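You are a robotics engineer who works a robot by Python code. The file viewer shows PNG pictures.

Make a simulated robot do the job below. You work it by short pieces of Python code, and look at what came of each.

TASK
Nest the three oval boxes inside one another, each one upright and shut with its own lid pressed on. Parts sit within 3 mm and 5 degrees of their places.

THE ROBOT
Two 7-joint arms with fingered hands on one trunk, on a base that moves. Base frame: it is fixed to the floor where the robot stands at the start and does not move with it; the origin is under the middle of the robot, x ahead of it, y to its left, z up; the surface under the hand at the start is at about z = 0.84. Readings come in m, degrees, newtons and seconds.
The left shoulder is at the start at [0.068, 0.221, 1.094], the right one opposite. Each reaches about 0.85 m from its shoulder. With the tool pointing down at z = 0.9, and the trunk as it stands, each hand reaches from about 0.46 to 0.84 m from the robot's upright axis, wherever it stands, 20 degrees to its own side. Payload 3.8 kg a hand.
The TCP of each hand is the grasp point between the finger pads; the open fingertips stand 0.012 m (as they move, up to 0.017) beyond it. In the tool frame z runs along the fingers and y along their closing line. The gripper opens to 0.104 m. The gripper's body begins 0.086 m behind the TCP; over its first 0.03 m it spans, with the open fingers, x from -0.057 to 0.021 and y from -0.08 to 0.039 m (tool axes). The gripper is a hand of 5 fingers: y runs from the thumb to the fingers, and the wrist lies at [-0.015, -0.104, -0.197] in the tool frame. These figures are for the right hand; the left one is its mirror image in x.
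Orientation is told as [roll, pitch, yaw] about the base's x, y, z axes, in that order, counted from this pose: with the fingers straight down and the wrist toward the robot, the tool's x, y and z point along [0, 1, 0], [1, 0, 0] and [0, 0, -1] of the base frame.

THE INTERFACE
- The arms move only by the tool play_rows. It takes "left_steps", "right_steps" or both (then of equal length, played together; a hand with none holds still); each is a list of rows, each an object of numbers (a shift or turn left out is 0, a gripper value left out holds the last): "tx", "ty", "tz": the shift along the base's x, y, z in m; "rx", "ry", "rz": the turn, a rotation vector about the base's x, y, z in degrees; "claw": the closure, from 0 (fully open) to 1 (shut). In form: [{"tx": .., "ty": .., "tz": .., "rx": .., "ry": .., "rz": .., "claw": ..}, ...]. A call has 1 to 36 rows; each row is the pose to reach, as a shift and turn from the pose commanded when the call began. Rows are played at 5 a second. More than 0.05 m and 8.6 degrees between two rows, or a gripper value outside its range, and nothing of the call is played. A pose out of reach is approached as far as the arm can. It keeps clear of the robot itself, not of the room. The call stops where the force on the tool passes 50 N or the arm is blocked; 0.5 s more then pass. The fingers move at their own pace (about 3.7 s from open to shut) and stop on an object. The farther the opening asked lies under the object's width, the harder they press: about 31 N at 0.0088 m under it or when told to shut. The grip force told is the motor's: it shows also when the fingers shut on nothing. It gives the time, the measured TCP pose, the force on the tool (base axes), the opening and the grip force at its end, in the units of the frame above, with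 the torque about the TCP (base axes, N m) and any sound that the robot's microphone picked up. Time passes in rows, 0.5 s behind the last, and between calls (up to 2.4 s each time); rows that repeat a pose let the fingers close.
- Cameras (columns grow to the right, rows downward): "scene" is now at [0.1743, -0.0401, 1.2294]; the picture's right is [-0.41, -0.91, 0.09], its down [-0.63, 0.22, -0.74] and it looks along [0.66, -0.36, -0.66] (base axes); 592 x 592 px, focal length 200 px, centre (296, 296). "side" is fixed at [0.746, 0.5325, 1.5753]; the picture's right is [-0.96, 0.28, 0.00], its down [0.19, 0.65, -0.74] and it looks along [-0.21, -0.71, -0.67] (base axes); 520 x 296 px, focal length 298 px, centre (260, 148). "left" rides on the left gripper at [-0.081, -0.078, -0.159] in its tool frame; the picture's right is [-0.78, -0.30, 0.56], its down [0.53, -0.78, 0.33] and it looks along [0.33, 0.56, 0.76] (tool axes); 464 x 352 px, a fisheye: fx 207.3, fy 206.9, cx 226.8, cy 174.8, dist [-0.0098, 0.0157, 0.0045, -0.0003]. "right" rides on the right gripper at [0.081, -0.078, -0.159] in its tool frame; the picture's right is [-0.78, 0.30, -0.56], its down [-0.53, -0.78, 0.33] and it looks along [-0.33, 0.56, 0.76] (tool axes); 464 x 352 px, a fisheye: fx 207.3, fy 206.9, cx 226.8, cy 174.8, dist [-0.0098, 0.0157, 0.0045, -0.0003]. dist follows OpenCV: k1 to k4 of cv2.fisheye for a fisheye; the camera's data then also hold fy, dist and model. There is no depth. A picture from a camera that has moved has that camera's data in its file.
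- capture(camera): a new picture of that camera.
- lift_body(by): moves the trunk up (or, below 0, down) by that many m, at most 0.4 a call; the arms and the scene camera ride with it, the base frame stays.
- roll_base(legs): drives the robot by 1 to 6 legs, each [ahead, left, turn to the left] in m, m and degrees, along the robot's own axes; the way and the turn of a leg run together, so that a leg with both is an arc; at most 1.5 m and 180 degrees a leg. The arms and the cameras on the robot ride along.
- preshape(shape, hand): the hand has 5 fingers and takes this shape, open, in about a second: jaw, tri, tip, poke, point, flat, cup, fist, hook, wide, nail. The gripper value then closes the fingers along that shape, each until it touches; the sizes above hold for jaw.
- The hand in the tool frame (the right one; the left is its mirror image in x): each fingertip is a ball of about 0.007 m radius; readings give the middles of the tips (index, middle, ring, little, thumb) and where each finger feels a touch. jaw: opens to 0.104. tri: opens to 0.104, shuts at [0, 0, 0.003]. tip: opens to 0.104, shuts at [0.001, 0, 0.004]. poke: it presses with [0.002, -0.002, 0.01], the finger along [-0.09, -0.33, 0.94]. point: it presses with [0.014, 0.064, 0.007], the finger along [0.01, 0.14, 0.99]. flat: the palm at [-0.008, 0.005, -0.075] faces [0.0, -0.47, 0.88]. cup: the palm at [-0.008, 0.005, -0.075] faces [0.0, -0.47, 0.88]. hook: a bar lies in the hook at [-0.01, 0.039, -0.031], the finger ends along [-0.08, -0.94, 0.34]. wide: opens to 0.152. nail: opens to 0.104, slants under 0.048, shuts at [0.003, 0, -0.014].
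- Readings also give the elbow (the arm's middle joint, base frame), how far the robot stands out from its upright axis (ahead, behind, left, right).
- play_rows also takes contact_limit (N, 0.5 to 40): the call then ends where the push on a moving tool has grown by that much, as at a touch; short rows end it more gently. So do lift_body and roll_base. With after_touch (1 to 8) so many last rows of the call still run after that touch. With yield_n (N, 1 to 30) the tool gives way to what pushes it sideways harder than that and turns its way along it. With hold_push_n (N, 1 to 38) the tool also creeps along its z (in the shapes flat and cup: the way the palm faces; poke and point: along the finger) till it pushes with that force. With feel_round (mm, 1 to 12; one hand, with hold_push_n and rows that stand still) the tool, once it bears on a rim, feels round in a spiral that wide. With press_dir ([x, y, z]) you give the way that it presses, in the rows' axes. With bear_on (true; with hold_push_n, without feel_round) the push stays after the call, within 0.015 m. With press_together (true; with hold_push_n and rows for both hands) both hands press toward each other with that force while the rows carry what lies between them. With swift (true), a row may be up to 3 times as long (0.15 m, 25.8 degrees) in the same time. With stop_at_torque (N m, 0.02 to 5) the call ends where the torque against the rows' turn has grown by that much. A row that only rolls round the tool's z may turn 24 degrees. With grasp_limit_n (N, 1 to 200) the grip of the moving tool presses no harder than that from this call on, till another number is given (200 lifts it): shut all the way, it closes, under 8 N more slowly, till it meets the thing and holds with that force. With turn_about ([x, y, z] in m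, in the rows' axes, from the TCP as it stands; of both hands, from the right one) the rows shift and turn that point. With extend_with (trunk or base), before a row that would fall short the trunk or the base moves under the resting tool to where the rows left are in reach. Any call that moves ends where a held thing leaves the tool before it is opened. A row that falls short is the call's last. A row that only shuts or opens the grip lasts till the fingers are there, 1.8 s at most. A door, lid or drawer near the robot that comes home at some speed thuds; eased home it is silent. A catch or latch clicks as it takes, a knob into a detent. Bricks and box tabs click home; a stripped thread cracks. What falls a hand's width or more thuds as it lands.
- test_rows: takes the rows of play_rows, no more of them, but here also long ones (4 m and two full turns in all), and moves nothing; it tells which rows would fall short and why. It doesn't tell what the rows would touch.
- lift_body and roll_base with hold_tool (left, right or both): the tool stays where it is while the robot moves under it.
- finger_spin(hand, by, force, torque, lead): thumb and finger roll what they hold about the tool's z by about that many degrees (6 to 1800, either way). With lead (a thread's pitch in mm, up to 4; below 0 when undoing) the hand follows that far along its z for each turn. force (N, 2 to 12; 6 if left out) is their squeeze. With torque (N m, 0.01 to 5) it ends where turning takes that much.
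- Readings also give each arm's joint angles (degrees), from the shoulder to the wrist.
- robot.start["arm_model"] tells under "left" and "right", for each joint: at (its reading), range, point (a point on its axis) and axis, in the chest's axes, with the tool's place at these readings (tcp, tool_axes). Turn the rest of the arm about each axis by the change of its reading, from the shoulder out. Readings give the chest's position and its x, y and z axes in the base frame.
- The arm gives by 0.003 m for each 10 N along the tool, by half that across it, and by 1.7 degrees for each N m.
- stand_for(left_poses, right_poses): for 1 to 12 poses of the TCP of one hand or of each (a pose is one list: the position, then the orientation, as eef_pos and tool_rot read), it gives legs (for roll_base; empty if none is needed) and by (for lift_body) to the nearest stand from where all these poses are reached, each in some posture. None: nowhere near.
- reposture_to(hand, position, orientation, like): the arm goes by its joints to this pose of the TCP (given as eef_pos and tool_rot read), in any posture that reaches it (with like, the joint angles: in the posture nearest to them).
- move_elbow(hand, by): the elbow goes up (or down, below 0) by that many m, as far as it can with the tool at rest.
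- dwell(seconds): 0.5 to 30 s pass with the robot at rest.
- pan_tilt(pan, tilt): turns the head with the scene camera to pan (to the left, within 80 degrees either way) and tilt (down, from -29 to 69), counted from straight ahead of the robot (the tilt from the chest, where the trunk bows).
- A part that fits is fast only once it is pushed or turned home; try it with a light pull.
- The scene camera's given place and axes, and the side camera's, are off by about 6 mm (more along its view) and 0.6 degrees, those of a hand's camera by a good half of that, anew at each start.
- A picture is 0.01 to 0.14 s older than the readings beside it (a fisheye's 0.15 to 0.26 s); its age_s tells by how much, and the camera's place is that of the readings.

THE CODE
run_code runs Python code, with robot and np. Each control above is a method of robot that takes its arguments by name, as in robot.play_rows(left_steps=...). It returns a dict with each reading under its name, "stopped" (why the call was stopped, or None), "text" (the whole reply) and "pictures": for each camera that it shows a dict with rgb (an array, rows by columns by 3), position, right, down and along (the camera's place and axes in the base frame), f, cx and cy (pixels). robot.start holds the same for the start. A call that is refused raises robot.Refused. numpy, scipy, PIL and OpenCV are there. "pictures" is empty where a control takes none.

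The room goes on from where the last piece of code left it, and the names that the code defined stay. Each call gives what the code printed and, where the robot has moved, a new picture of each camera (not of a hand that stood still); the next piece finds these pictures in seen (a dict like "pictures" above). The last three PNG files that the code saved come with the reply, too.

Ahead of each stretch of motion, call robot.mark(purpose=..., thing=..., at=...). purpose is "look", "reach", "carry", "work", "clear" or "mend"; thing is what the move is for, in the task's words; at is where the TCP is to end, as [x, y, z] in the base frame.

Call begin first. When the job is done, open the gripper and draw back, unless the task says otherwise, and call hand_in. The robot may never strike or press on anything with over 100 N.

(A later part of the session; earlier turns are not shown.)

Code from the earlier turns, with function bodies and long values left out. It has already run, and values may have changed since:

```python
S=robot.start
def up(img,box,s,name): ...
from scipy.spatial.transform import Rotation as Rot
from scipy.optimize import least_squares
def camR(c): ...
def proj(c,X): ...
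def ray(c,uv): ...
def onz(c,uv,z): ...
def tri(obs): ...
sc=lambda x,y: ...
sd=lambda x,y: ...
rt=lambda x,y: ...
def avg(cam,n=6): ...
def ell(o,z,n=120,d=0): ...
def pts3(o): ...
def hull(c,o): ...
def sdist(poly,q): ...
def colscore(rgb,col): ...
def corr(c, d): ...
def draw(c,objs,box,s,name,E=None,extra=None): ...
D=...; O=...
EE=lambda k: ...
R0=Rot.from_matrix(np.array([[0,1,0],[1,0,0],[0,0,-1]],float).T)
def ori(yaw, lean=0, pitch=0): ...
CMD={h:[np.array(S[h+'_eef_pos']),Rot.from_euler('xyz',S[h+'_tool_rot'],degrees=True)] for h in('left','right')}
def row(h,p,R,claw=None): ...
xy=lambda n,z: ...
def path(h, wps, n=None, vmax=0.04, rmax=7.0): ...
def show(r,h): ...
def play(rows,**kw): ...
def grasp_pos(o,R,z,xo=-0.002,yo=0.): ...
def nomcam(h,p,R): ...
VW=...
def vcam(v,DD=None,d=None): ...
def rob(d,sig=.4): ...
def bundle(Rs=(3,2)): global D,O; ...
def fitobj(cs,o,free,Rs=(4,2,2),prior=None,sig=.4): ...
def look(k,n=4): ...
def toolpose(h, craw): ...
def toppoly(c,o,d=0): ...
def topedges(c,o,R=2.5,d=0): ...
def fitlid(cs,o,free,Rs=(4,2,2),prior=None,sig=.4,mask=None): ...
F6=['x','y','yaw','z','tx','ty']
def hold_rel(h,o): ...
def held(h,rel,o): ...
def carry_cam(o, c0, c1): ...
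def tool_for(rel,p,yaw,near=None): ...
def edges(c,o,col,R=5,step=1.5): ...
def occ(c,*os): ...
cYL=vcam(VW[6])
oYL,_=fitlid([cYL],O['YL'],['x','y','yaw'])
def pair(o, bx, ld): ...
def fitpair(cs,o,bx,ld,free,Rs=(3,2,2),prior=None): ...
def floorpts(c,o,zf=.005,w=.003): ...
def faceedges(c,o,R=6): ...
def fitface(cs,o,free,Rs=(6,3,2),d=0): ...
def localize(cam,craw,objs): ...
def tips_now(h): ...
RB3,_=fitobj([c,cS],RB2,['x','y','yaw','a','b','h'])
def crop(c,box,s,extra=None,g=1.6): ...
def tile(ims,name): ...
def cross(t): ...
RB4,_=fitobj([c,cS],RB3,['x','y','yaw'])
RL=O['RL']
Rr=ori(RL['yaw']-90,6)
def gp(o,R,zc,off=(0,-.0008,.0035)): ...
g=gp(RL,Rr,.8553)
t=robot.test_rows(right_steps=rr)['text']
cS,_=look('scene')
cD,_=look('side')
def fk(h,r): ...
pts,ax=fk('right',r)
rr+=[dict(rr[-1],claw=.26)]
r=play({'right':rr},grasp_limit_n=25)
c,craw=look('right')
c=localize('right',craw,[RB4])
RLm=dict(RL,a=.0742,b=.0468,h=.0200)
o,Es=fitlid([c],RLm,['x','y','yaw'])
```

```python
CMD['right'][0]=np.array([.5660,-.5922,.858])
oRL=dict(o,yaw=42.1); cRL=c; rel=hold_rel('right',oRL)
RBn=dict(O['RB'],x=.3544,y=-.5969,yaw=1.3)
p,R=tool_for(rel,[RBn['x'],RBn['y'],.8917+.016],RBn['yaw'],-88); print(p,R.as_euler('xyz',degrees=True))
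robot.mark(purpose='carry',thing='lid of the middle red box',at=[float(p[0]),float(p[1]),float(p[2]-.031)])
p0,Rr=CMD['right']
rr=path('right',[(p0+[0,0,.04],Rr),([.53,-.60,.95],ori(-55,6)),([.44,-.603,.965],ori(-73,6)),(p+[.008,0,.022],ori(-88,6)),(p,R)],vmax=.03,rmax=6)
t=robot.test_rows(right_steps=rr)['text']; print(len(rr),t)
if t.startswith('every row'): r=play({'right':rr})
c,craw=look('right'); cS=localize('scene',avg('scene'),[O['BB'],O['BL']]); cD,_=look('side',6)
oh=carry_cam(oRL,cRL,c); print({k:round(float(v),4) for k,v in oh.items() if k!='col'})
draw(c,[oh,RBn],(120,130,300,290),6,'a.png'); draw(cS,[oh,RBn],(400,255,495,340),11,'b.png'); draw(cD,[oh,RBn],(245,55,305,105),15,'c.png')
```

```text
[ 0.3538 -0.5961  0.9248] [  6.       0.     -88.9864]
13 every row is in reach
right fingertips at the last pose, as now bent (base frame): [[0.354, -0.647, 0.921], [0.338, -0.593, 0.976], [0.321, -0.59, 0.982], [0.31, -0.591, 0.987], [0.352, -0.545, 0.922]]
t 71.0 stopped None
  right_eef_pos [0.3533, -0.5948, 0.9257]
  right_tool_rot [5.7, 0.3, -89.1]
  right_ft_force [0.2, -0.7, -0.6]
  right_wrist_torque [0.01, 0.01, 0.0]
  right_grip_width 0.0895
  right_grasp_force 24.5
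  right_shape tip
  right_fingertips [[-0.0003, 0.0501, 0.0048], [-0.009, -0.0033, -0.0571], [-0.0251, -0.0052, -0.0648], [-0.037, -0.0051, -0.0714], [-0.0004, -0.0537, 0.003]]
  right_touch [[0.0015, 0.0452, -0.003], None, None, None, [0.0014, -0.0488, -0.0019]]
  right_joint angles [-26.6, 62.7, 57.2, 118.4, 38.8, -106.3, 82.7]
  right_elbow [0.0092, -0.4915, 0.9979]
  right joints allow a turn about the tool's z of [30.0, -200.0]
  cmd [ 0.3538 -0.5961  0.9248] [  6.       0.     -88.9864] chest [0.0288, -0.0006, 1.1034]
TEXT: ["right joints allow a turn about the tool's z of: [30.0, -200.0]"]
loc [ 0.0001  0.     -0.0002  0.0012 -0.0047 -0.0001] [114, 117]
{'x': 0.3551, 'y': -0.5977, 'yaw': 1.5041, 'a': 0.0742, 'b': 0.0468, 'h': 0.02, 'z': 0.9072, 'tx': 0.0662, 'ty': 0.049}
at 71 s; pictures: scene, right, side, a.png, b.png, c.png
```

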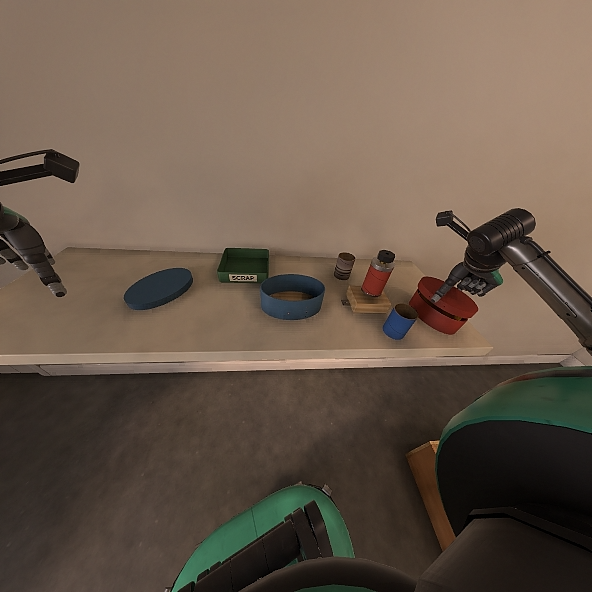

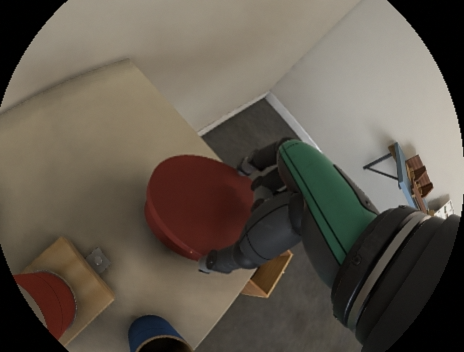

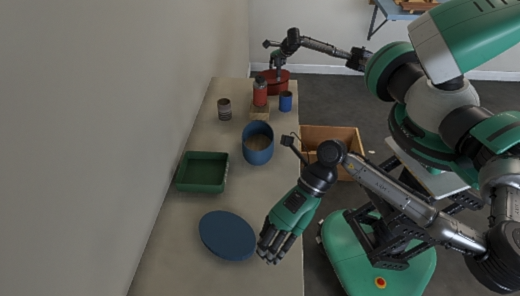

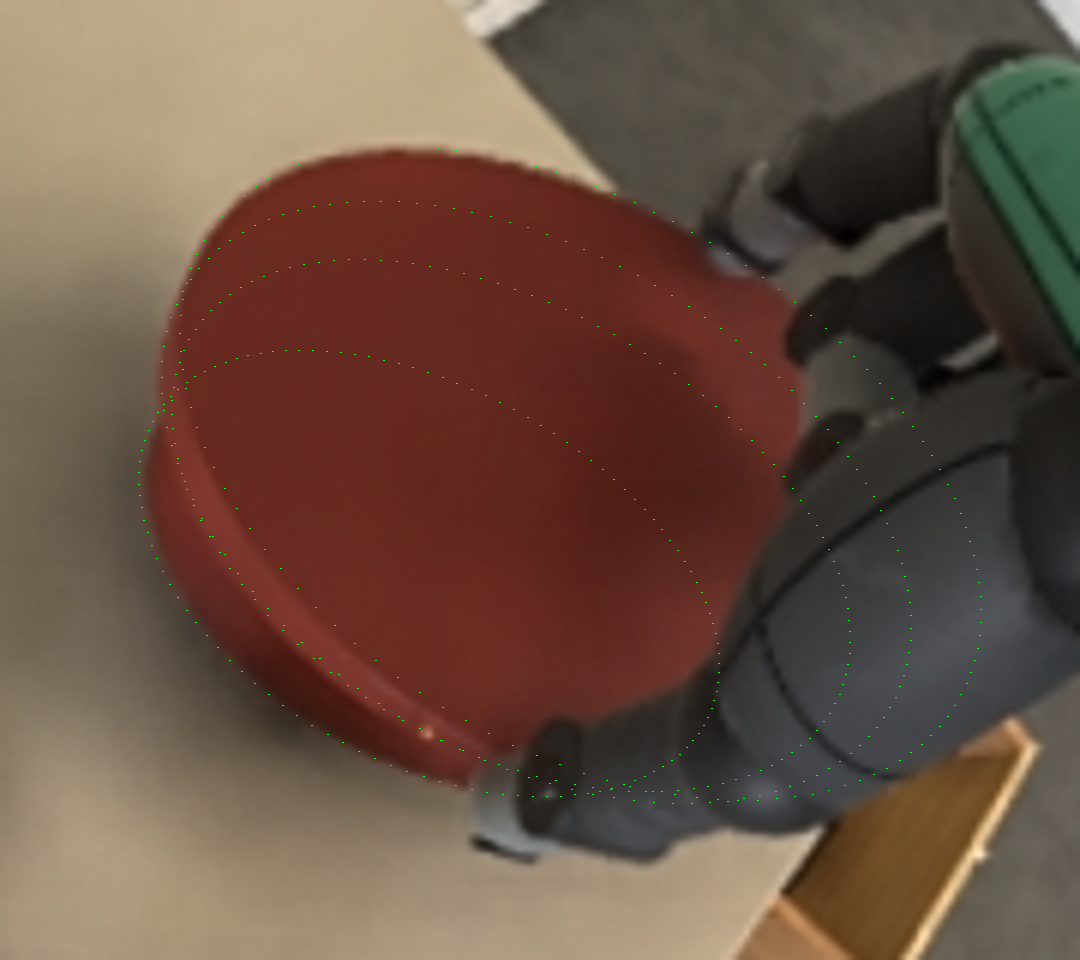

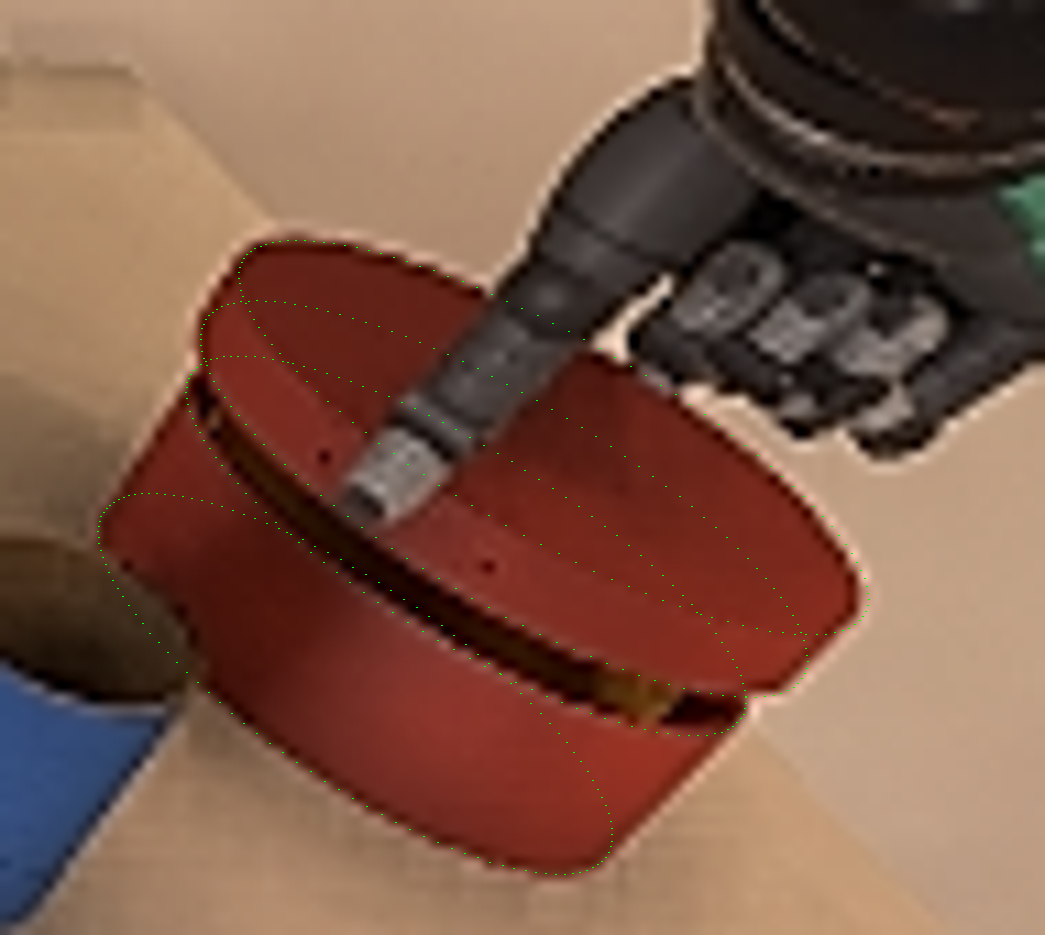

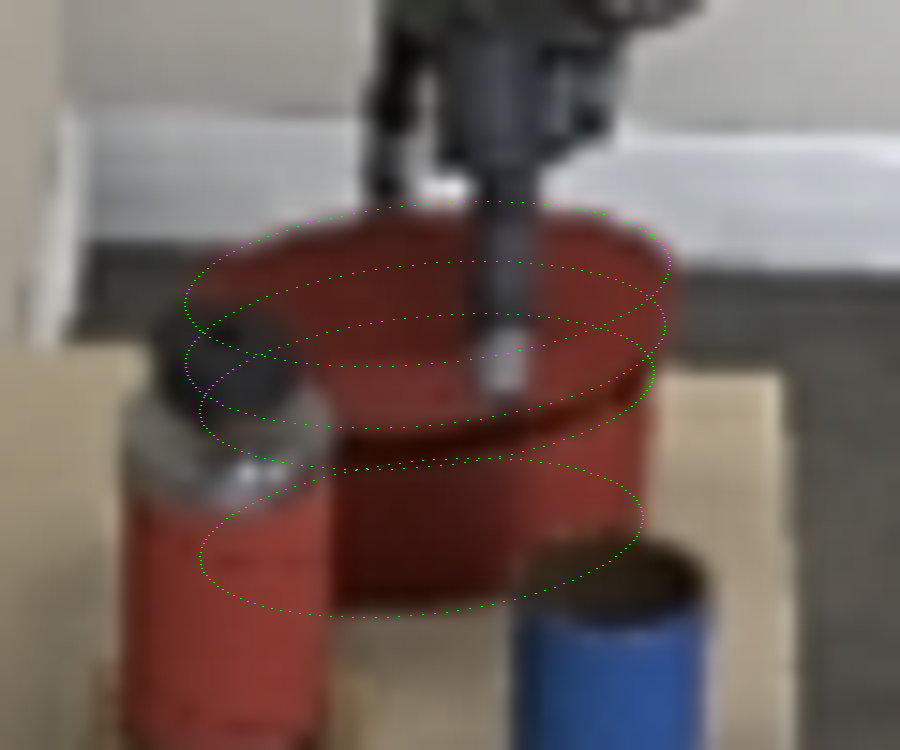

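```python
def fit2(h,craw,others,lid,box,Rs=(3,2,2),statics=()):
    l0=dict(lid); b0=dict(box); p=np.r_[[lid[k] for k in F6],box['x'],box['y'],box['yaw'],np.zeros(6)]
    def un(p): return dict(lid,**dict(zip(F6,p[:6]))),dict(box,x=p[6],y=p[7],yaw=p[8]),[corr(craw,D[h]+p[9:])]+others
    for R in Rs:
        l,b,cs=un(p); Es=[];Ts=[]
        for c in cs:
            e1=edges(c,b,b['col'],R); e2=edges(c,l,b['col'],R); hb,hl=hull(c,b),hull(c,l)
            if len(e1): e1=e1[sdist(hb,e1)<sdist(hl,e1)]
            if len(e2): e2=e2[sdist(hb,e2)>=sdist(hl,e2)]
            Es.append(np.vstack([e1,e2])); Ts.append(topedges(c,l) if c is cs[0] else [])
        St=[edges(cs[0],o,o['col'],R) for o in statics]
        def res(p):
            l,b,cs=un(p)
            r=[rob(np.minimum(sdist(hull(c,b),e),sdist(hull(c,l),e))) for c,e in zip(cs,Es) if len(e)>3]
            r+=[rob(sdist(toppoly(c,l),e)) for c,e in zip(cs,Ts) if len(e)>3]
            r+=[rob(sdist(hull(cs[0],o),e)) for o,e in zip(statics,St) if len(e)>3]
            r+=[p[9:]/np.array([.0007]*3+[.12]*3),[(b['x']-b0['x'])/.0005,(b['y']-b0['y'])/.0005,(b['yaw']-b0['yaw'])/.5,(l['z']-l0['z'])/.001,(l['tx']-l0['tx'])/1.5,(l['ty']-l0['ty'])/1.5,(l['yaw']-l0['yaw'])/1.]]
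            return np.concatenate(r)
        s=least_squares(res,p,x_scale=[.001,.001,1,.001,1,1,.001,.001,1]+[.001]*3+[.1]*3); p=s.x
    l,b,cs=un(p); C=np.linalg.pinv(s.jac.T@s.jac)
    print('lid',p[:6],'box',p[6:9],'cam',p[9:],'n',[len(e) for e in Es]); print('box-lid',p[6:9]-p[:3],'sd',[round(float(np.sqrt(C[i,i]+C[i+6,i+6]-2*C[i,i+6])),4) for i in range(3)])
    return l,b,cs,Es
l,b,cs,Es=fit2('right',craw,[cS],oh,RBn)
l,b,cs,Es=fit2('right',craw,[cS],oh,dict(RB3,yaw=1.3))
draw(cs[0],[l,b],(120,130,300,290),6,'a.png',Es[0]); draw(cS,[l,b],(400,255,495,340),11,'b.png',Es[1])
```

```text
lid [ 0.3559 -0.5962  1.2513  0.9074 -0.7942 -0.3178] box [ 0.3539 -0.5968  1.1402] cam [-0.0007 -0.     -0.      0.0054 -0.0897  0.0041] n [113, 106]
box-lid [-0.002  -0.0007 -0.1111] sd [0.0003, 0.0006, 0.6988]
lid [ 0.3558 -0.5963  1.2471  0.9073 -0.8419 -0.3551] box [ 0.3543 -0.5968  1.2472] cam [-0.0006 -0.0001  0.0001  0.0115 -0.0675  0.0004] n [113, 105]
box-lid [-0.0015 -0.0005  0.0001] sd [0.0004, 0.0006, 0.7131]
at 71 s; pictures: a.png, b.png
```

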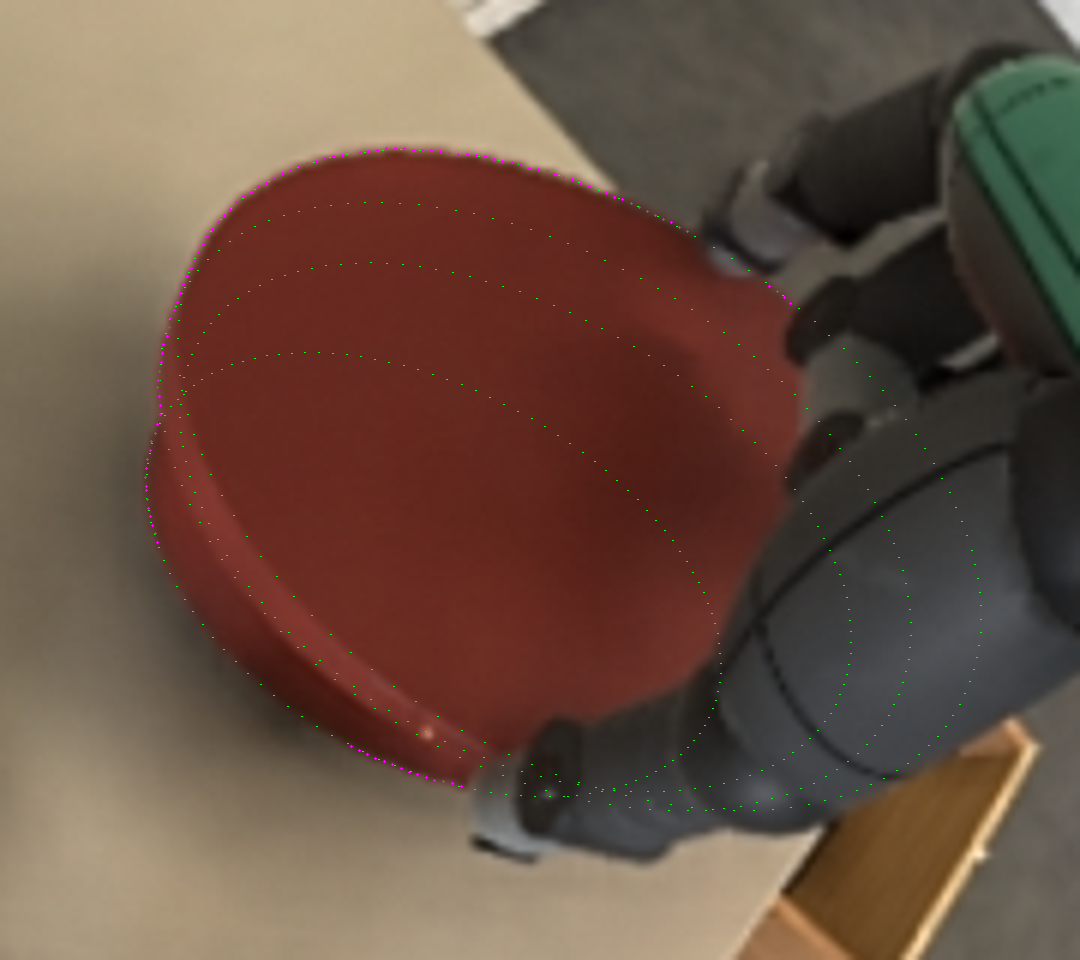

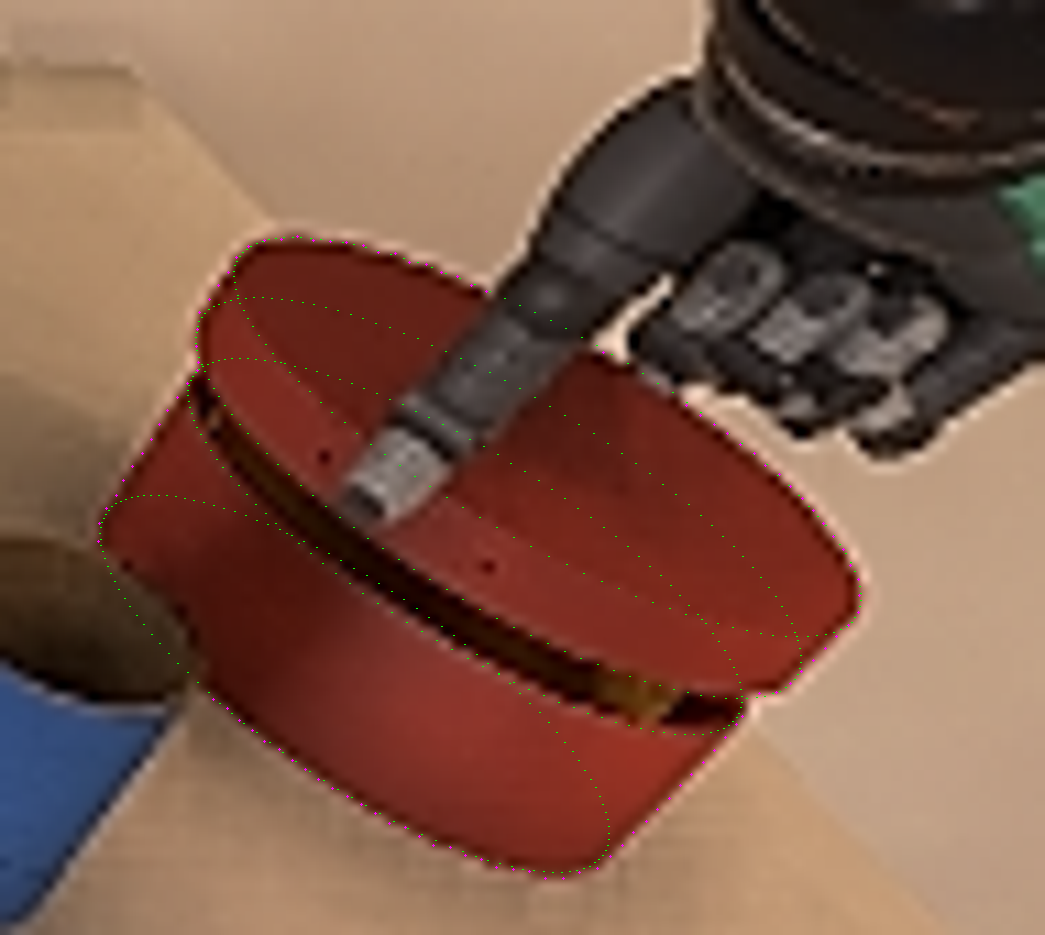

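```python
oRL=l; cRL=cs[0]; zR0=CMD['right'][0][2]
rows=[dict(tx=-.0014*min(1,i/2),ty=-.0004*min(1,i/2),tz=-z) for i,z in enumerate([0,.004,.008,.0115,.014,.016,.018,.020,.0225,.025,.0275,.0295,.0315,.0335,.035]) if i]
r=play({'right':rows},contact_limit=4)
print('sunk',zR0-r['right_eef_pos'][2])
c,craw=look('right'); cS=localize('scene',avg('scene'),[O['BB'],O['BL']])
oh=carry_cam(oRL,cRL,c); print({k:round(float(v),4) for k,v in oh.items() if k!='col'})
draw(c,[oh,b],(120,130,300,290),5,'a.png'); draw(cS,[oh,b],(400,255,495,340),10,'b.png')
```

```text
t 74.5 stopped stopped in row 14 (right hand): the force on the tool changed by as much as was asked; the commanded pose now lies on the row's line, as far along as the tool got
  right_eef_pos [0.3514, -0.5971, 0.8945]
  right_tool_rot [5.7, 0.4, -89.1]
  right_ft_force [-0.1, -0.1, 1.5]
  right_wrist_torque [0.1, 0.02, -0.03]
  right_grip_width 0.0882
  right_grasp_force 25.2
  right_shape tip
  right_fingertips [[0.0011, 0.0507, 0.0041], [-0.009, -0.0033, -0.0571], [-0.0251, -0.0052, -0.0648], [-0.037, -0.0051, -0.0714], [-0.0001, -0.0519, 0.0039]]
  right_touch [[0.002, 0.0474, -0.0029], None, None, None, [0.0006, -0.0465, -0.0024]]
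  right_joint angles [-27.5, 60.1, 54.0, 118.5, 36.4, -102.7, 83.7]
  right_elbow [0.0028, -0.4855, 0.9881]
  right joints allow a turn about the tool's z of [40.0, -240.0]
  stopped in row 14 (right hand) the force on the tool changed by as much as was asked; the commanded pose now lies on the row's line, as far along as the tool got
  cmd [ 0.3514 -0.5971  0.8945] [  5.7   0.4 -89.1] chest [0.0287, -0.0005, 1.1033]
TEXT: ["right joints allow a turn about the tool's z of: [40.0, -240.0]", "stopped in row 14 (right hand): the force on the tool changed by as much as was asked; the commanded pose now lies on the row's line, as far along as the tool got"]
sunk 0.030310989422561718
loc [ 0.0001  0.     -0.0002  0.004  -0.0047 -0.0025] [113, 117]
{'x': 0.3538, 'y': -0.5969, 'yaw': 1.3874, 'a': 0.0742, 'b': 0.0468, 'h': 0.02, 'z': 0.877, 'tx': -0.7496, 'ty': -0.2891}
at 74 s; pictures: scene, right, side, a.png, b.png
```

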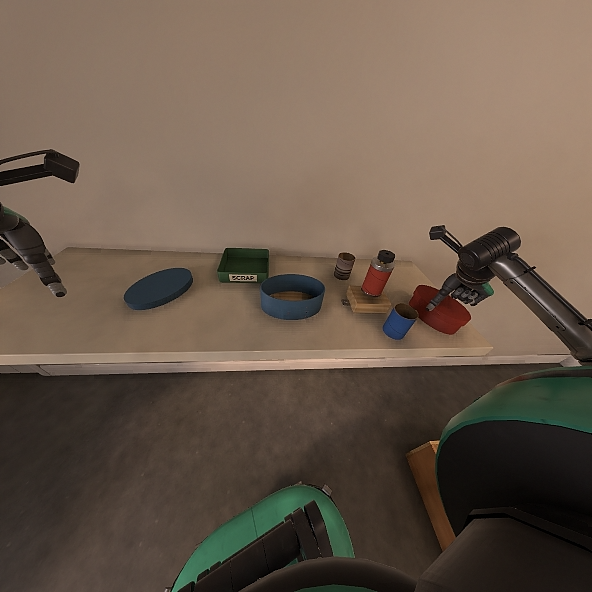

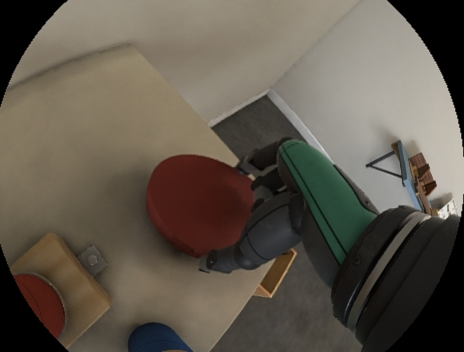

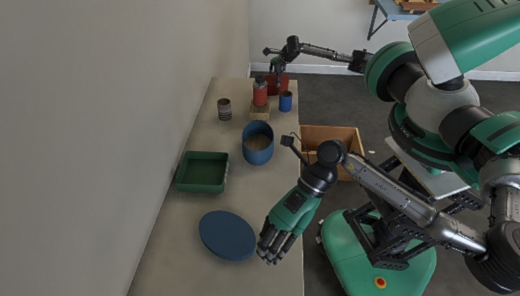

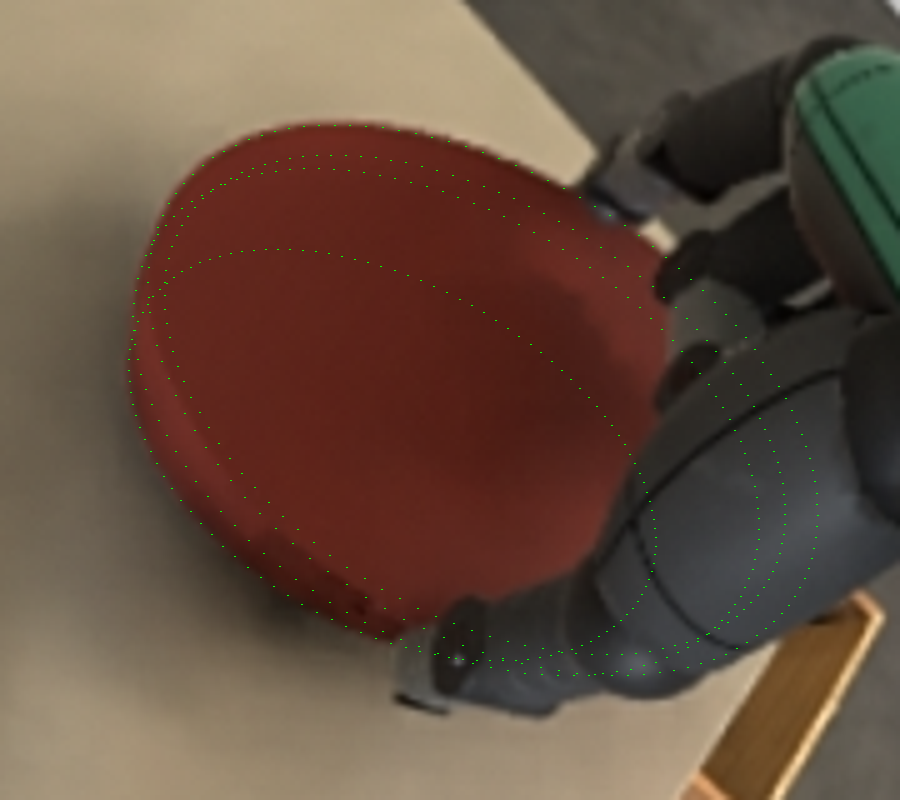

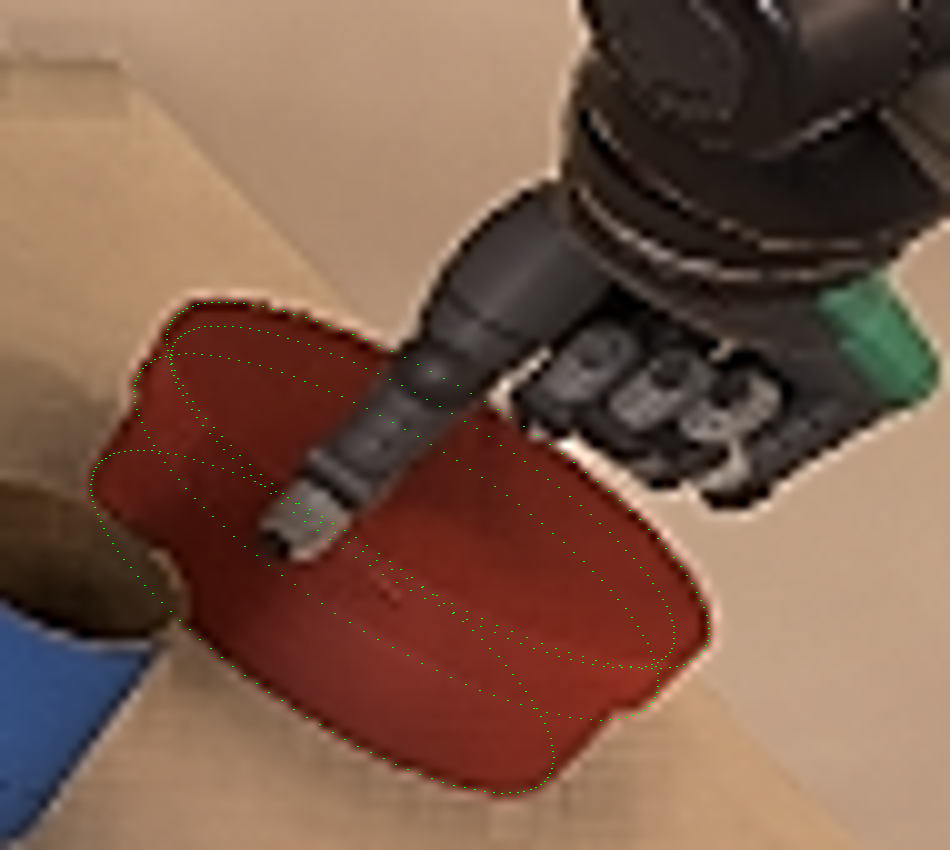

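```python
robot.mark(purpose='work',thing='lid of the middle red box',at=[.352,-.597,.892])
r=play({'right':[dict(tz=-.0015*i) for i in range(1,9)]},contact_limit=17)
print('sunk',zR0-r['right_eef_pos'][2])
```

```text
t 76.2 stopped None
  right_eef_pos [0.3519, -0.5972, 0.8918]
  right_tool_rot [6.3, 0.2, -89.1]
  right_ft_force [-0.2, 0.2, 16.9]
  right_wrist_torque [0.16, -0.02, -0.01]
  right_grip_width 0.0883
  right_grasp_force 24.8
  right_shape tip
  right_fingertips [[0.0011, 0.0507, 0.0041], [-0.009, -0.0033, -0.0571], [-0.0251, -0.0052, -0.0648], [-0.037, -0.0051, -0.0714], [-0.0001, -0.0519, 0.0039]]
  right_touch [[0.0017, 0.0473, -0.0035], None, None, None, [0.0012, -0.0469, -0.003]]
  right_joint angles [-27.5, 59.5, 53.5, 118.5, 35.7, -101.7, 83.8]
  right_elbow [0.0003, -0.4872, 0.9844]
  right joints allow a turn about the tool's z of [50.0, -240.0]
  heard snap
  cmd [ 0.3514 -0.5971  0.8825] [  5.7   0.4 -89.1] chest [0.0272, 0.0011, 1.1024]
TEXT: ["right joints allow a turn about the tool's z of: [50.0, -240.0]", 'heard: snap']
sunk 0.03301098942256164
at 76 s; pictures: scene, side
```

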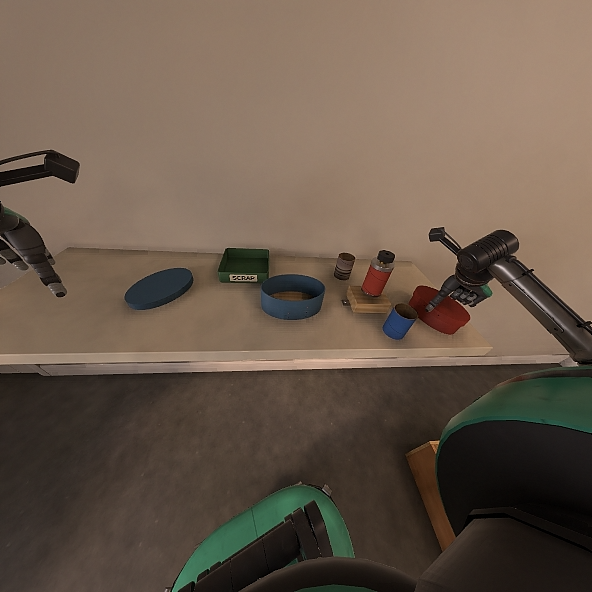

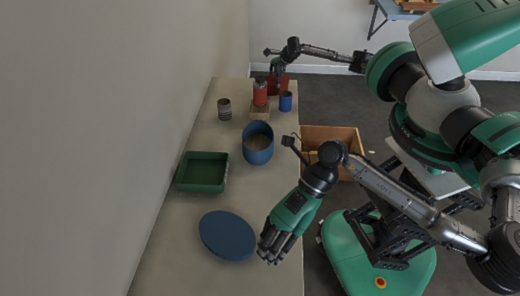

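```python
BB=O['BB']
robot.mark(purpose='carry',thing='shut middle red box',at=[float(BB['x']),float(BB['y']),.917])
p0,Rr=CMD['right']
r=play({'right':path('right',[([p0[0],p0[1],.922],Rr)],vmax=.011)})
c,craw=look('right'); cS=localize('scene',avg('scene'),[O['BB'],O['BL']]); cD,_=look('side')
oh=carry_cam(oRL,cRL,c); print({k:round(float(v),4) for k,v in oh.items() if k!='col'})
O['RLm']=RLm; O['RBm']=dict(RB3,a=.0703,b=.043,h=.0508)
op=dict(x=oh['x'],y=oh['y'],yaw=oh['yaw'],z=oh['z']-.0355,tx=0,ty=0,g=.0355)
fitpair([cS],op,'RBm','RLm',['x','y','z','g'])
op,Es=fitpair([c,cS],op,'RBm','RLm',F6+['g']); pp=pair(op,'RBm','RLm')
draw(c,pp,(120,130,300,290),5,'a.png',Es[0]); draw(cS,pp,(400,255,495,340),10,'b.png',Es[1])
```

```text
t 77.8 stopped None
  right_eef_pos [0.351, -0.5978, 0.922]
  right_tool_rot [5.8, 0.5, -89.1]
  right_ft_force [-0.3, 0.8, -1.5]
  right_wrist_torque [-0.03, -0.03, -0.01]
  right_grip_width 0.0883
  right_grasp_force 25.2
  right_shape tip
  right_fingertips [[0.0011, 0.0507, 0.0041], [-0.009, -0.0033, -0.0571], [-0.0251, -0.0052, -0.0648], [-0.037, -0.0051, -0.0714], [-0.0001, -0.0519, 0.0039]]
  right_touch [[0.0014, 0.0467, -0.0036], None, None, None, [0.0008, -0.0468, -0.0026]]
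  right_joint angles [-25.2, 61.6, 56.3, 118.5, 37.7, -106.4, 81.7]
  right_elbow [0.0086, -0.4904, 0.9916]
  right joints allow a turn about the tool's z of [30.0, -240.0]
  cmd [ 0.3514 -0.5971  0.922 ] [  5.7   0.4 -89.1] chest [0.0294, -0.0001, 1.1018]
TEXT: ["right joints allow a turn about the tool's z of: [30.0, -240.0]"]
loc [ 0.0002  0.     -0.0002  0.0007 -0.0027 -0.0066] [114, 117]
{'x': 0.3538, 'y': -0.5958, 'yaw': 1.3192, 'a': 0.0742, 'b': 0.0468, 'h': 0.02, 'z': 0.9054, 'tx': -0.8723, 'ty': -0.3286}
{'x': (0.3534, 0.0008), 'y': (-0.5954, 0.0025), 'z': (0.8706, 0.002), 'g': (0.0362, 0.0009)} n [83] [32]
{'x': (0.3538, 0.0002), 'y': (-0.596, 0.0003), 'yaw': (1.5058, 0.3962), 'z': (0.8697, 0.0008), 'tx': (0.1443, 0.2465), 'ty': (0.2254, 0.3029), 'g': (0.0368, 0.0007)} n [118, 83] [19, 31]
at 78 s; pictures: scene, right, side, a.png, b.png
```

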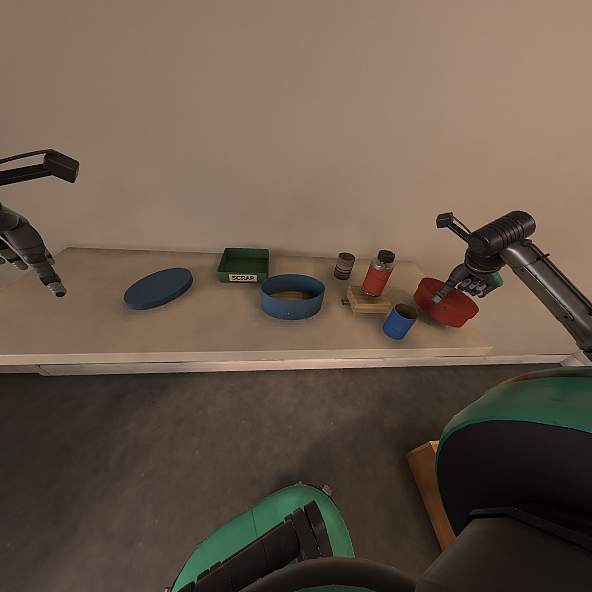

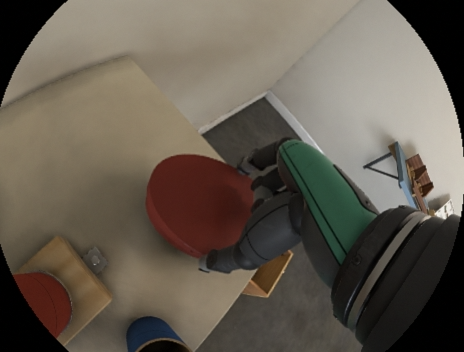

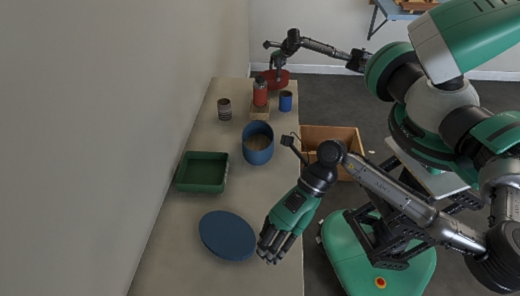

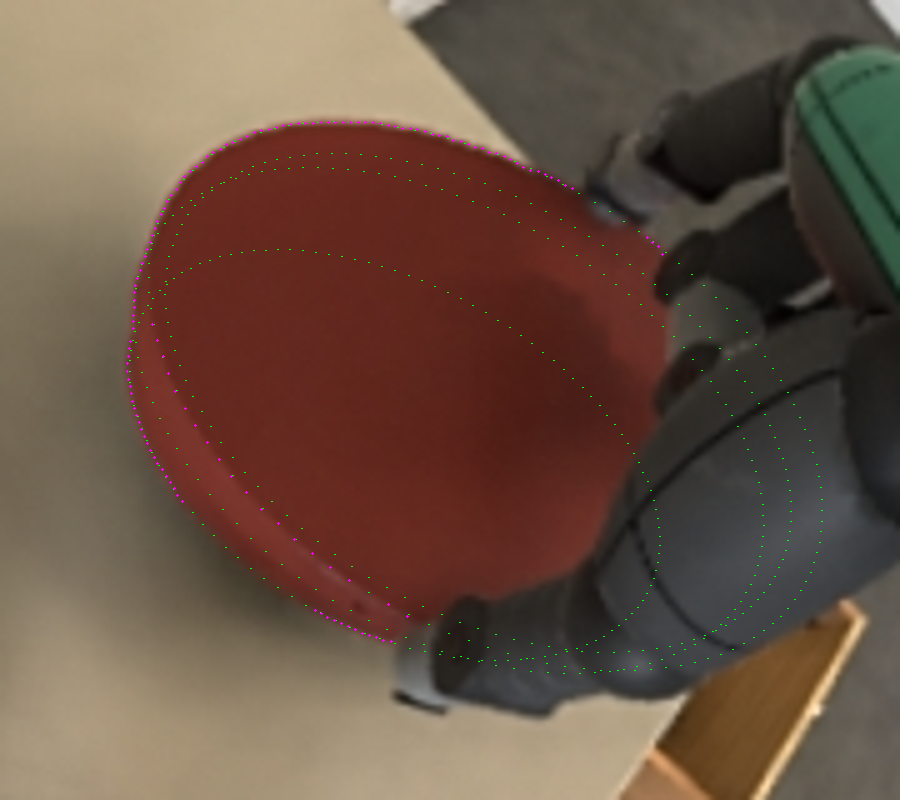

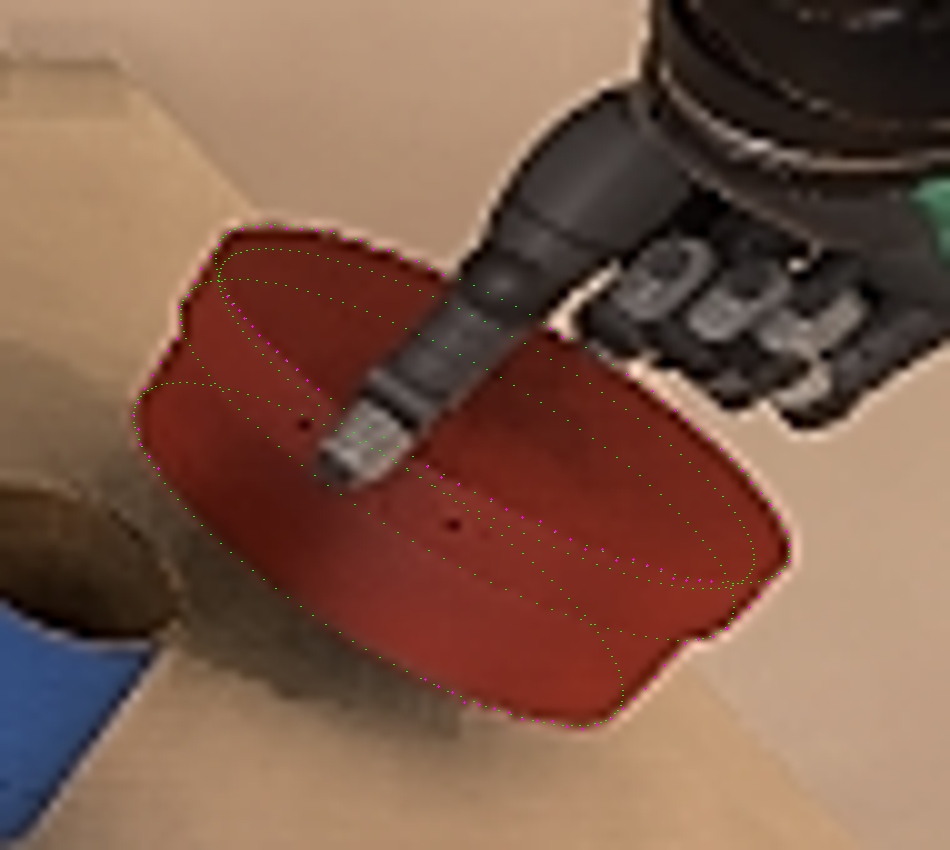

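```python
opR=dict(op,tx=0,ty=0); cR=c; rel=hold_rel('right',opR)
p,R=tool_for(rel,[BB['x'],BB['y'],BB['z']+BB['h']+.012],BB['yaw'],-17); print(p,R.as_euler('xyz',degrees=True))
p0,Rr=CMD['right']; Z=lambda a:Rot.from_euler('z',a,degrees=True)*Rr
rr=path('right',[([.35,-.585,1.0],Z(4)),([.348,-.53,1.06],Z(18)),([.352,-.44,1.085],Z(36)),([.42,-.32,1.07],Z(56)),(p+[-.012,-.01,.045],Z(69.5)),(p,R)],vmax=.03,rmax=5)
t=robot.test_rows(right_steps=rr)['text']; print(len(rr),t)
if t.startswith('every row'):
    r=play({'right':rr})
    c,craw=look('right'); oh=carry_cam(opR,cR,c); pp=pair(oh,'RBm','RLm')
    c=localize('right',dict(craw,occ=[hull(c,o) for o in pp]),[BB,O['BL']]); cS=localize('scene',avg('scene'),[O['BB'],O['BL']]); cD,_=look('side')
    oh=carry_cam(opR,cR,c); print({k:round(float(v),4) for k,v in oh.items() if k!='col'})
    op,Es=fitpair([c,cS,cD],oh,'RBm','RLm',F6); fitpair([cS,cD],oh,'RBm','RLm',['x','y','yaw','z']); pp=pair(op,'RBm','RLm')
    fitobj([occ(c,*pp),occ(cS,*pp),occ(cD,*pp)],BB,['x','y','yaw'])
    draw(c,list(pp)+[BB],(110,130,300,290),5,'a.png',Es[0]); draw(cS,list(pp)+[BB],(245,235,340,330),9,'b.png',Es[1])
```

```text
[ 0.531  -0.2337  0.971 ] [  5.7     0.4   -18.292]
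23 every row is in reach
right fingertips at the last pose, as now bent (base frame): [[0.58, -0.248, 0.966], [0.523, -0.247, 1.027], [0.516, -0.262, 1.032], [0.512, -0.274, 1.037], [0.482, -0.217, 0.967]]
t 83.0 stopped None
  right_eef_pos [0.5301, -0.233, 0.9688]
  right_tool_rot [6.0, 0.0, -18.5]
  right_ft_force [0.3, -0.7, -1.0]
  right_wrist_torque [-0.01, 0.02, 0.01]
  right_grip_width 0.09
  right_grasp_force 25.4
  right_shape tip
  right_fingertips [[0.0006, 0.0516, 0.0041], [-0.009, -0.0033, -0.0571], [-0.0251, -0.0052, -0.0648], [-0.037, -0.0051, -0.0714], [0.001, -0.0512, 0.003]]
  right_touch [[0.0007, 0.0475, -0.0028], None, None, None, [0.0005, -0.0459, -0.0019]]
  right_joint angles [-48.3, 114.0, 69.1, 120.7, 69.5, -73.9, 77.9]
  right_elbow [0.201, -0.4764, 1.1575]
  right joints allow a turn about the tool's z of [100.0, -180.0]
  cmd [ 0.531  -0.2337  0.971 ] [  5.7     0.4   -18.292] chest [0.0294, 0.0, 1.1018]
TEXT: ["right joints allow a turn about the tool's z of: [100.0, -180.0]"]
loc [-0.0001 -0.0007  0.0005  0.1017  0.0555 -0.0446] [109, 115]
loc [ 0.0001  0.     -0.0002  0.0118 -0.0046 -0.0212] [76, 116]
{'x': 0.532, 'y': -0.2305, 'yaw': 72.2695, 'z': 0.9173, 'tx': 0.0287, 'ty': -0.3906, 'g': 0.0368}
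{'x': (0.5326, 0.0005), 'y': (-0.2312, 0.0004), 'yaw': (71.7117, 0.7006), 'z': (0.917, 0.0004), 'tx': (-0.325, 0.4358), 'ty': (-0.3667, 0.334)} n [59, 42, 17] [20, 30, 20]
{'x': (0.5327, 0.0007), 'y': (-0.2317, 0.0008), 'yaw': (72.8061, 1.0392), 'z': (0.9166, 0.0006)} n [42, 15] [32, 20]
{'x': (0.5307, 0.0002), 'y': (-0.231, 0.0002), 'yaw': (72.2095, 0.452)} n [109, 76, 52] med [0.14, 0.08, 0.09]
at 83 s; pictures: scene, right, side, a.png, b.png
```

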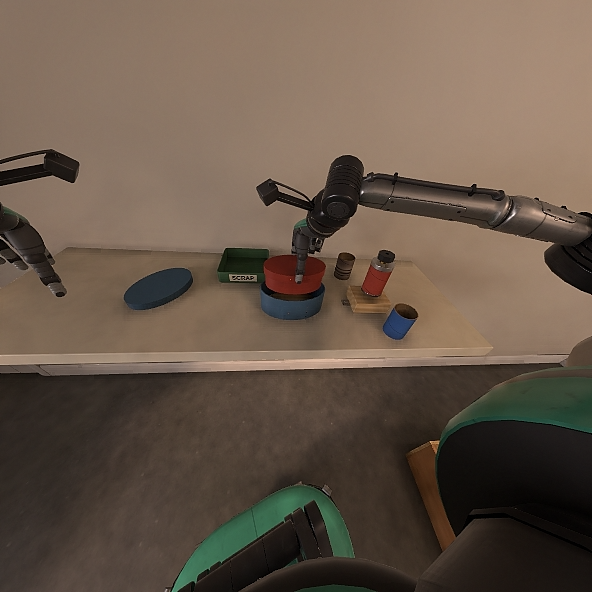

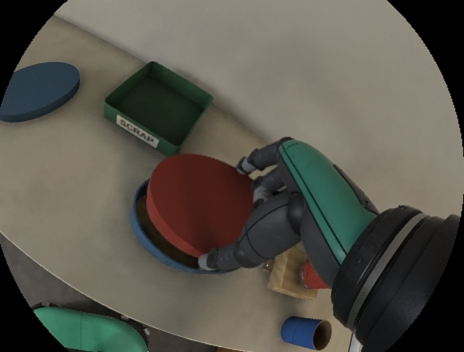

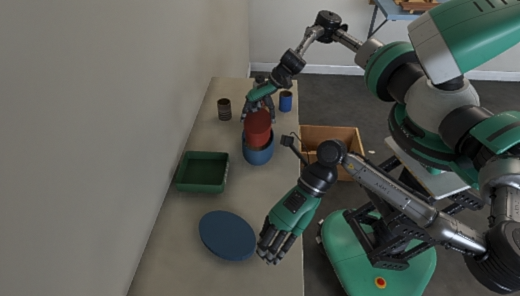

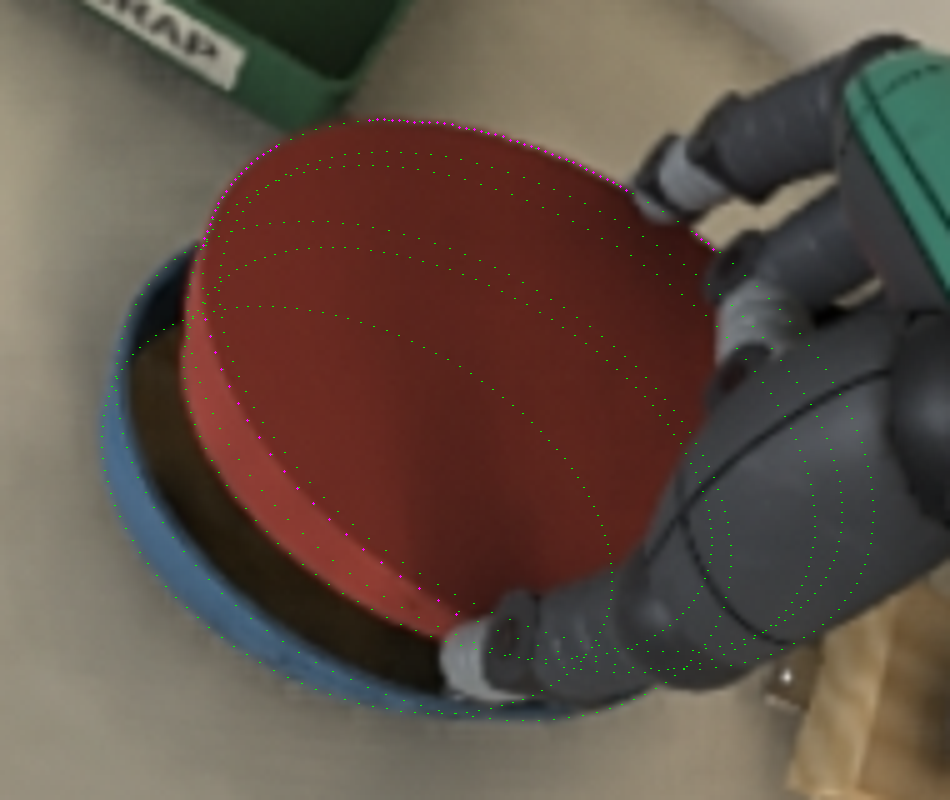

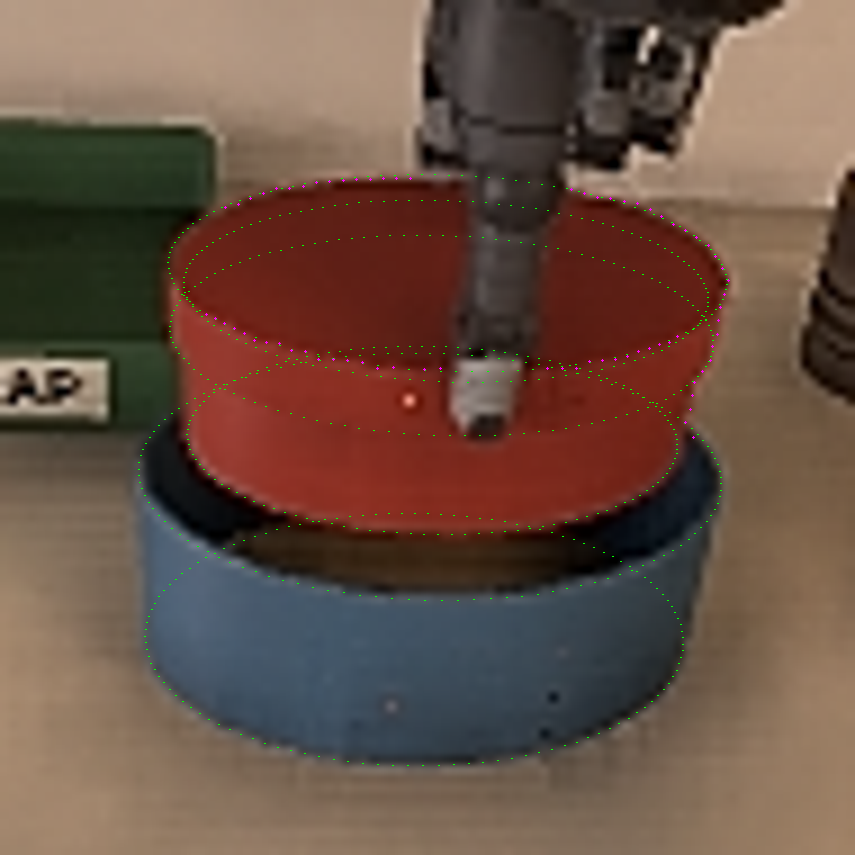

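```python
zs=[.005,.01,.015,.02,.025,.03,.035,.04,.044,.047,.049,.051,.0525,.054,.0555,.057,.0585,.06,.0615,.063]
rows=[dict(tx=-.0016*min(1,(i+1)/3),tz=-z) for i,z in enumerate(zs)]
r=play({'right':rows},contact_limit=2.5)
c,craw=look('right'); oh=carry_cam(opR,cR,c); pp=pair(oh,'RBm','RLm')
c=localize('right',dict(craw,occ=[hull(c,o) for o in pp]),[BB,O['BL']]); cS=localize('scene',avg('scene'),[O['BB'],O['BL']]); cD,_=look('side')
oh=carry_cam(opR,cR,c); print({k:round(float(v),4) for k,v in oh.items() if k!='col'}); pp=pair(oh,'RBm','RLm')
fitobj([occ(c,*pp),occ(cS,*pp),occ(cD,*pp)],BB,['x','y','yaw'])
draw(c,[pp[1],BB],(110,130,300,290),5,'a.png'); draw(cS,[pp[1],BB],(245,235,340,330),9,'b.png'); draw(cD,[pp[1],BB],(230,105,290,175),13,'c.png')
```

```text
t 86.8 stopped stopped in row 17 (right hand): the force on the tool changed by as much as was asked; the commanded pose now lies on the row's line, as far along as the tool got
  right_eef_pos [0.5302, -0.2338, 0.9151]
  right_tool_rot [6.0, 0.0, -18.5]
  right_ft_force [-0.8, -0.2, -0.2]
  right_wrist_torque [0.0, 0.02, -0.03]
  right_grip_width 0.09
  right_grasp_force 24.8
  right_shape tip
  right_fingertips [[0.0006, 0.0516, 0.0041], [-0.009, -0.0033, -0.0571], [-0.0251, -0.0052, -0.0648], [-0.037, -0.0051, -0.0714], [0.001, -0.0512, 0.003]]
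  right_touch [[0.0018, 0.0478, -0.0029], None, None, None, [0.0007, -0.0456, -0.0004]]
  right_joint angles [-45.6, 115.2, 56.8, 122.3, 63.6, -66.3, 84.0]
  right_elbow [0.2007, -0.4742, 1.1582]
  right joints allow a turn about the tool's z of [110.0, -200.0]
  stopped in row 17 (right hand) the force on the tool changed by as much as was asked; the commanded pose now lies on the row's line, as far along as the tool got
  cmd [ 0.5302 -0.2338  0.9151] [  6.    0.  -18.5] chest [0.0294, 0.0001, 1.1017]
TEXT: ["right joints allow a turn about the tool's z of: [110.0, -200.0]", "stopped in row 17 (right hand): the force on the tool changed by as much as was asked; the commanded pose now lies on the row's line, as far along as the tool got"]
loc [ 0.0004 -0.0004  0.0004  0.097   0.0447 -0.1661] [163, 101]
loc [ 0.0001  0.     -0.0001  0.0131 -0.0112 -0.0214] [66, 117]
{'x': 0.5308, 'y': -0.2304, 'yaw': 72.2842, 'z': 0.8644, 'tx': -0.0592, 'ty': -0.3885, 'g': 0.0368}
{'x': (0.5307, 0.0001), 'y': (-0.2309, 0.0001), 'yaw': (72.1956, 0.2625)} n [161, 65, 43] med [0.15, 0.08, 0.08]
at 87 s; pictures: scene, right, side, a.png, b.png, c.png
```

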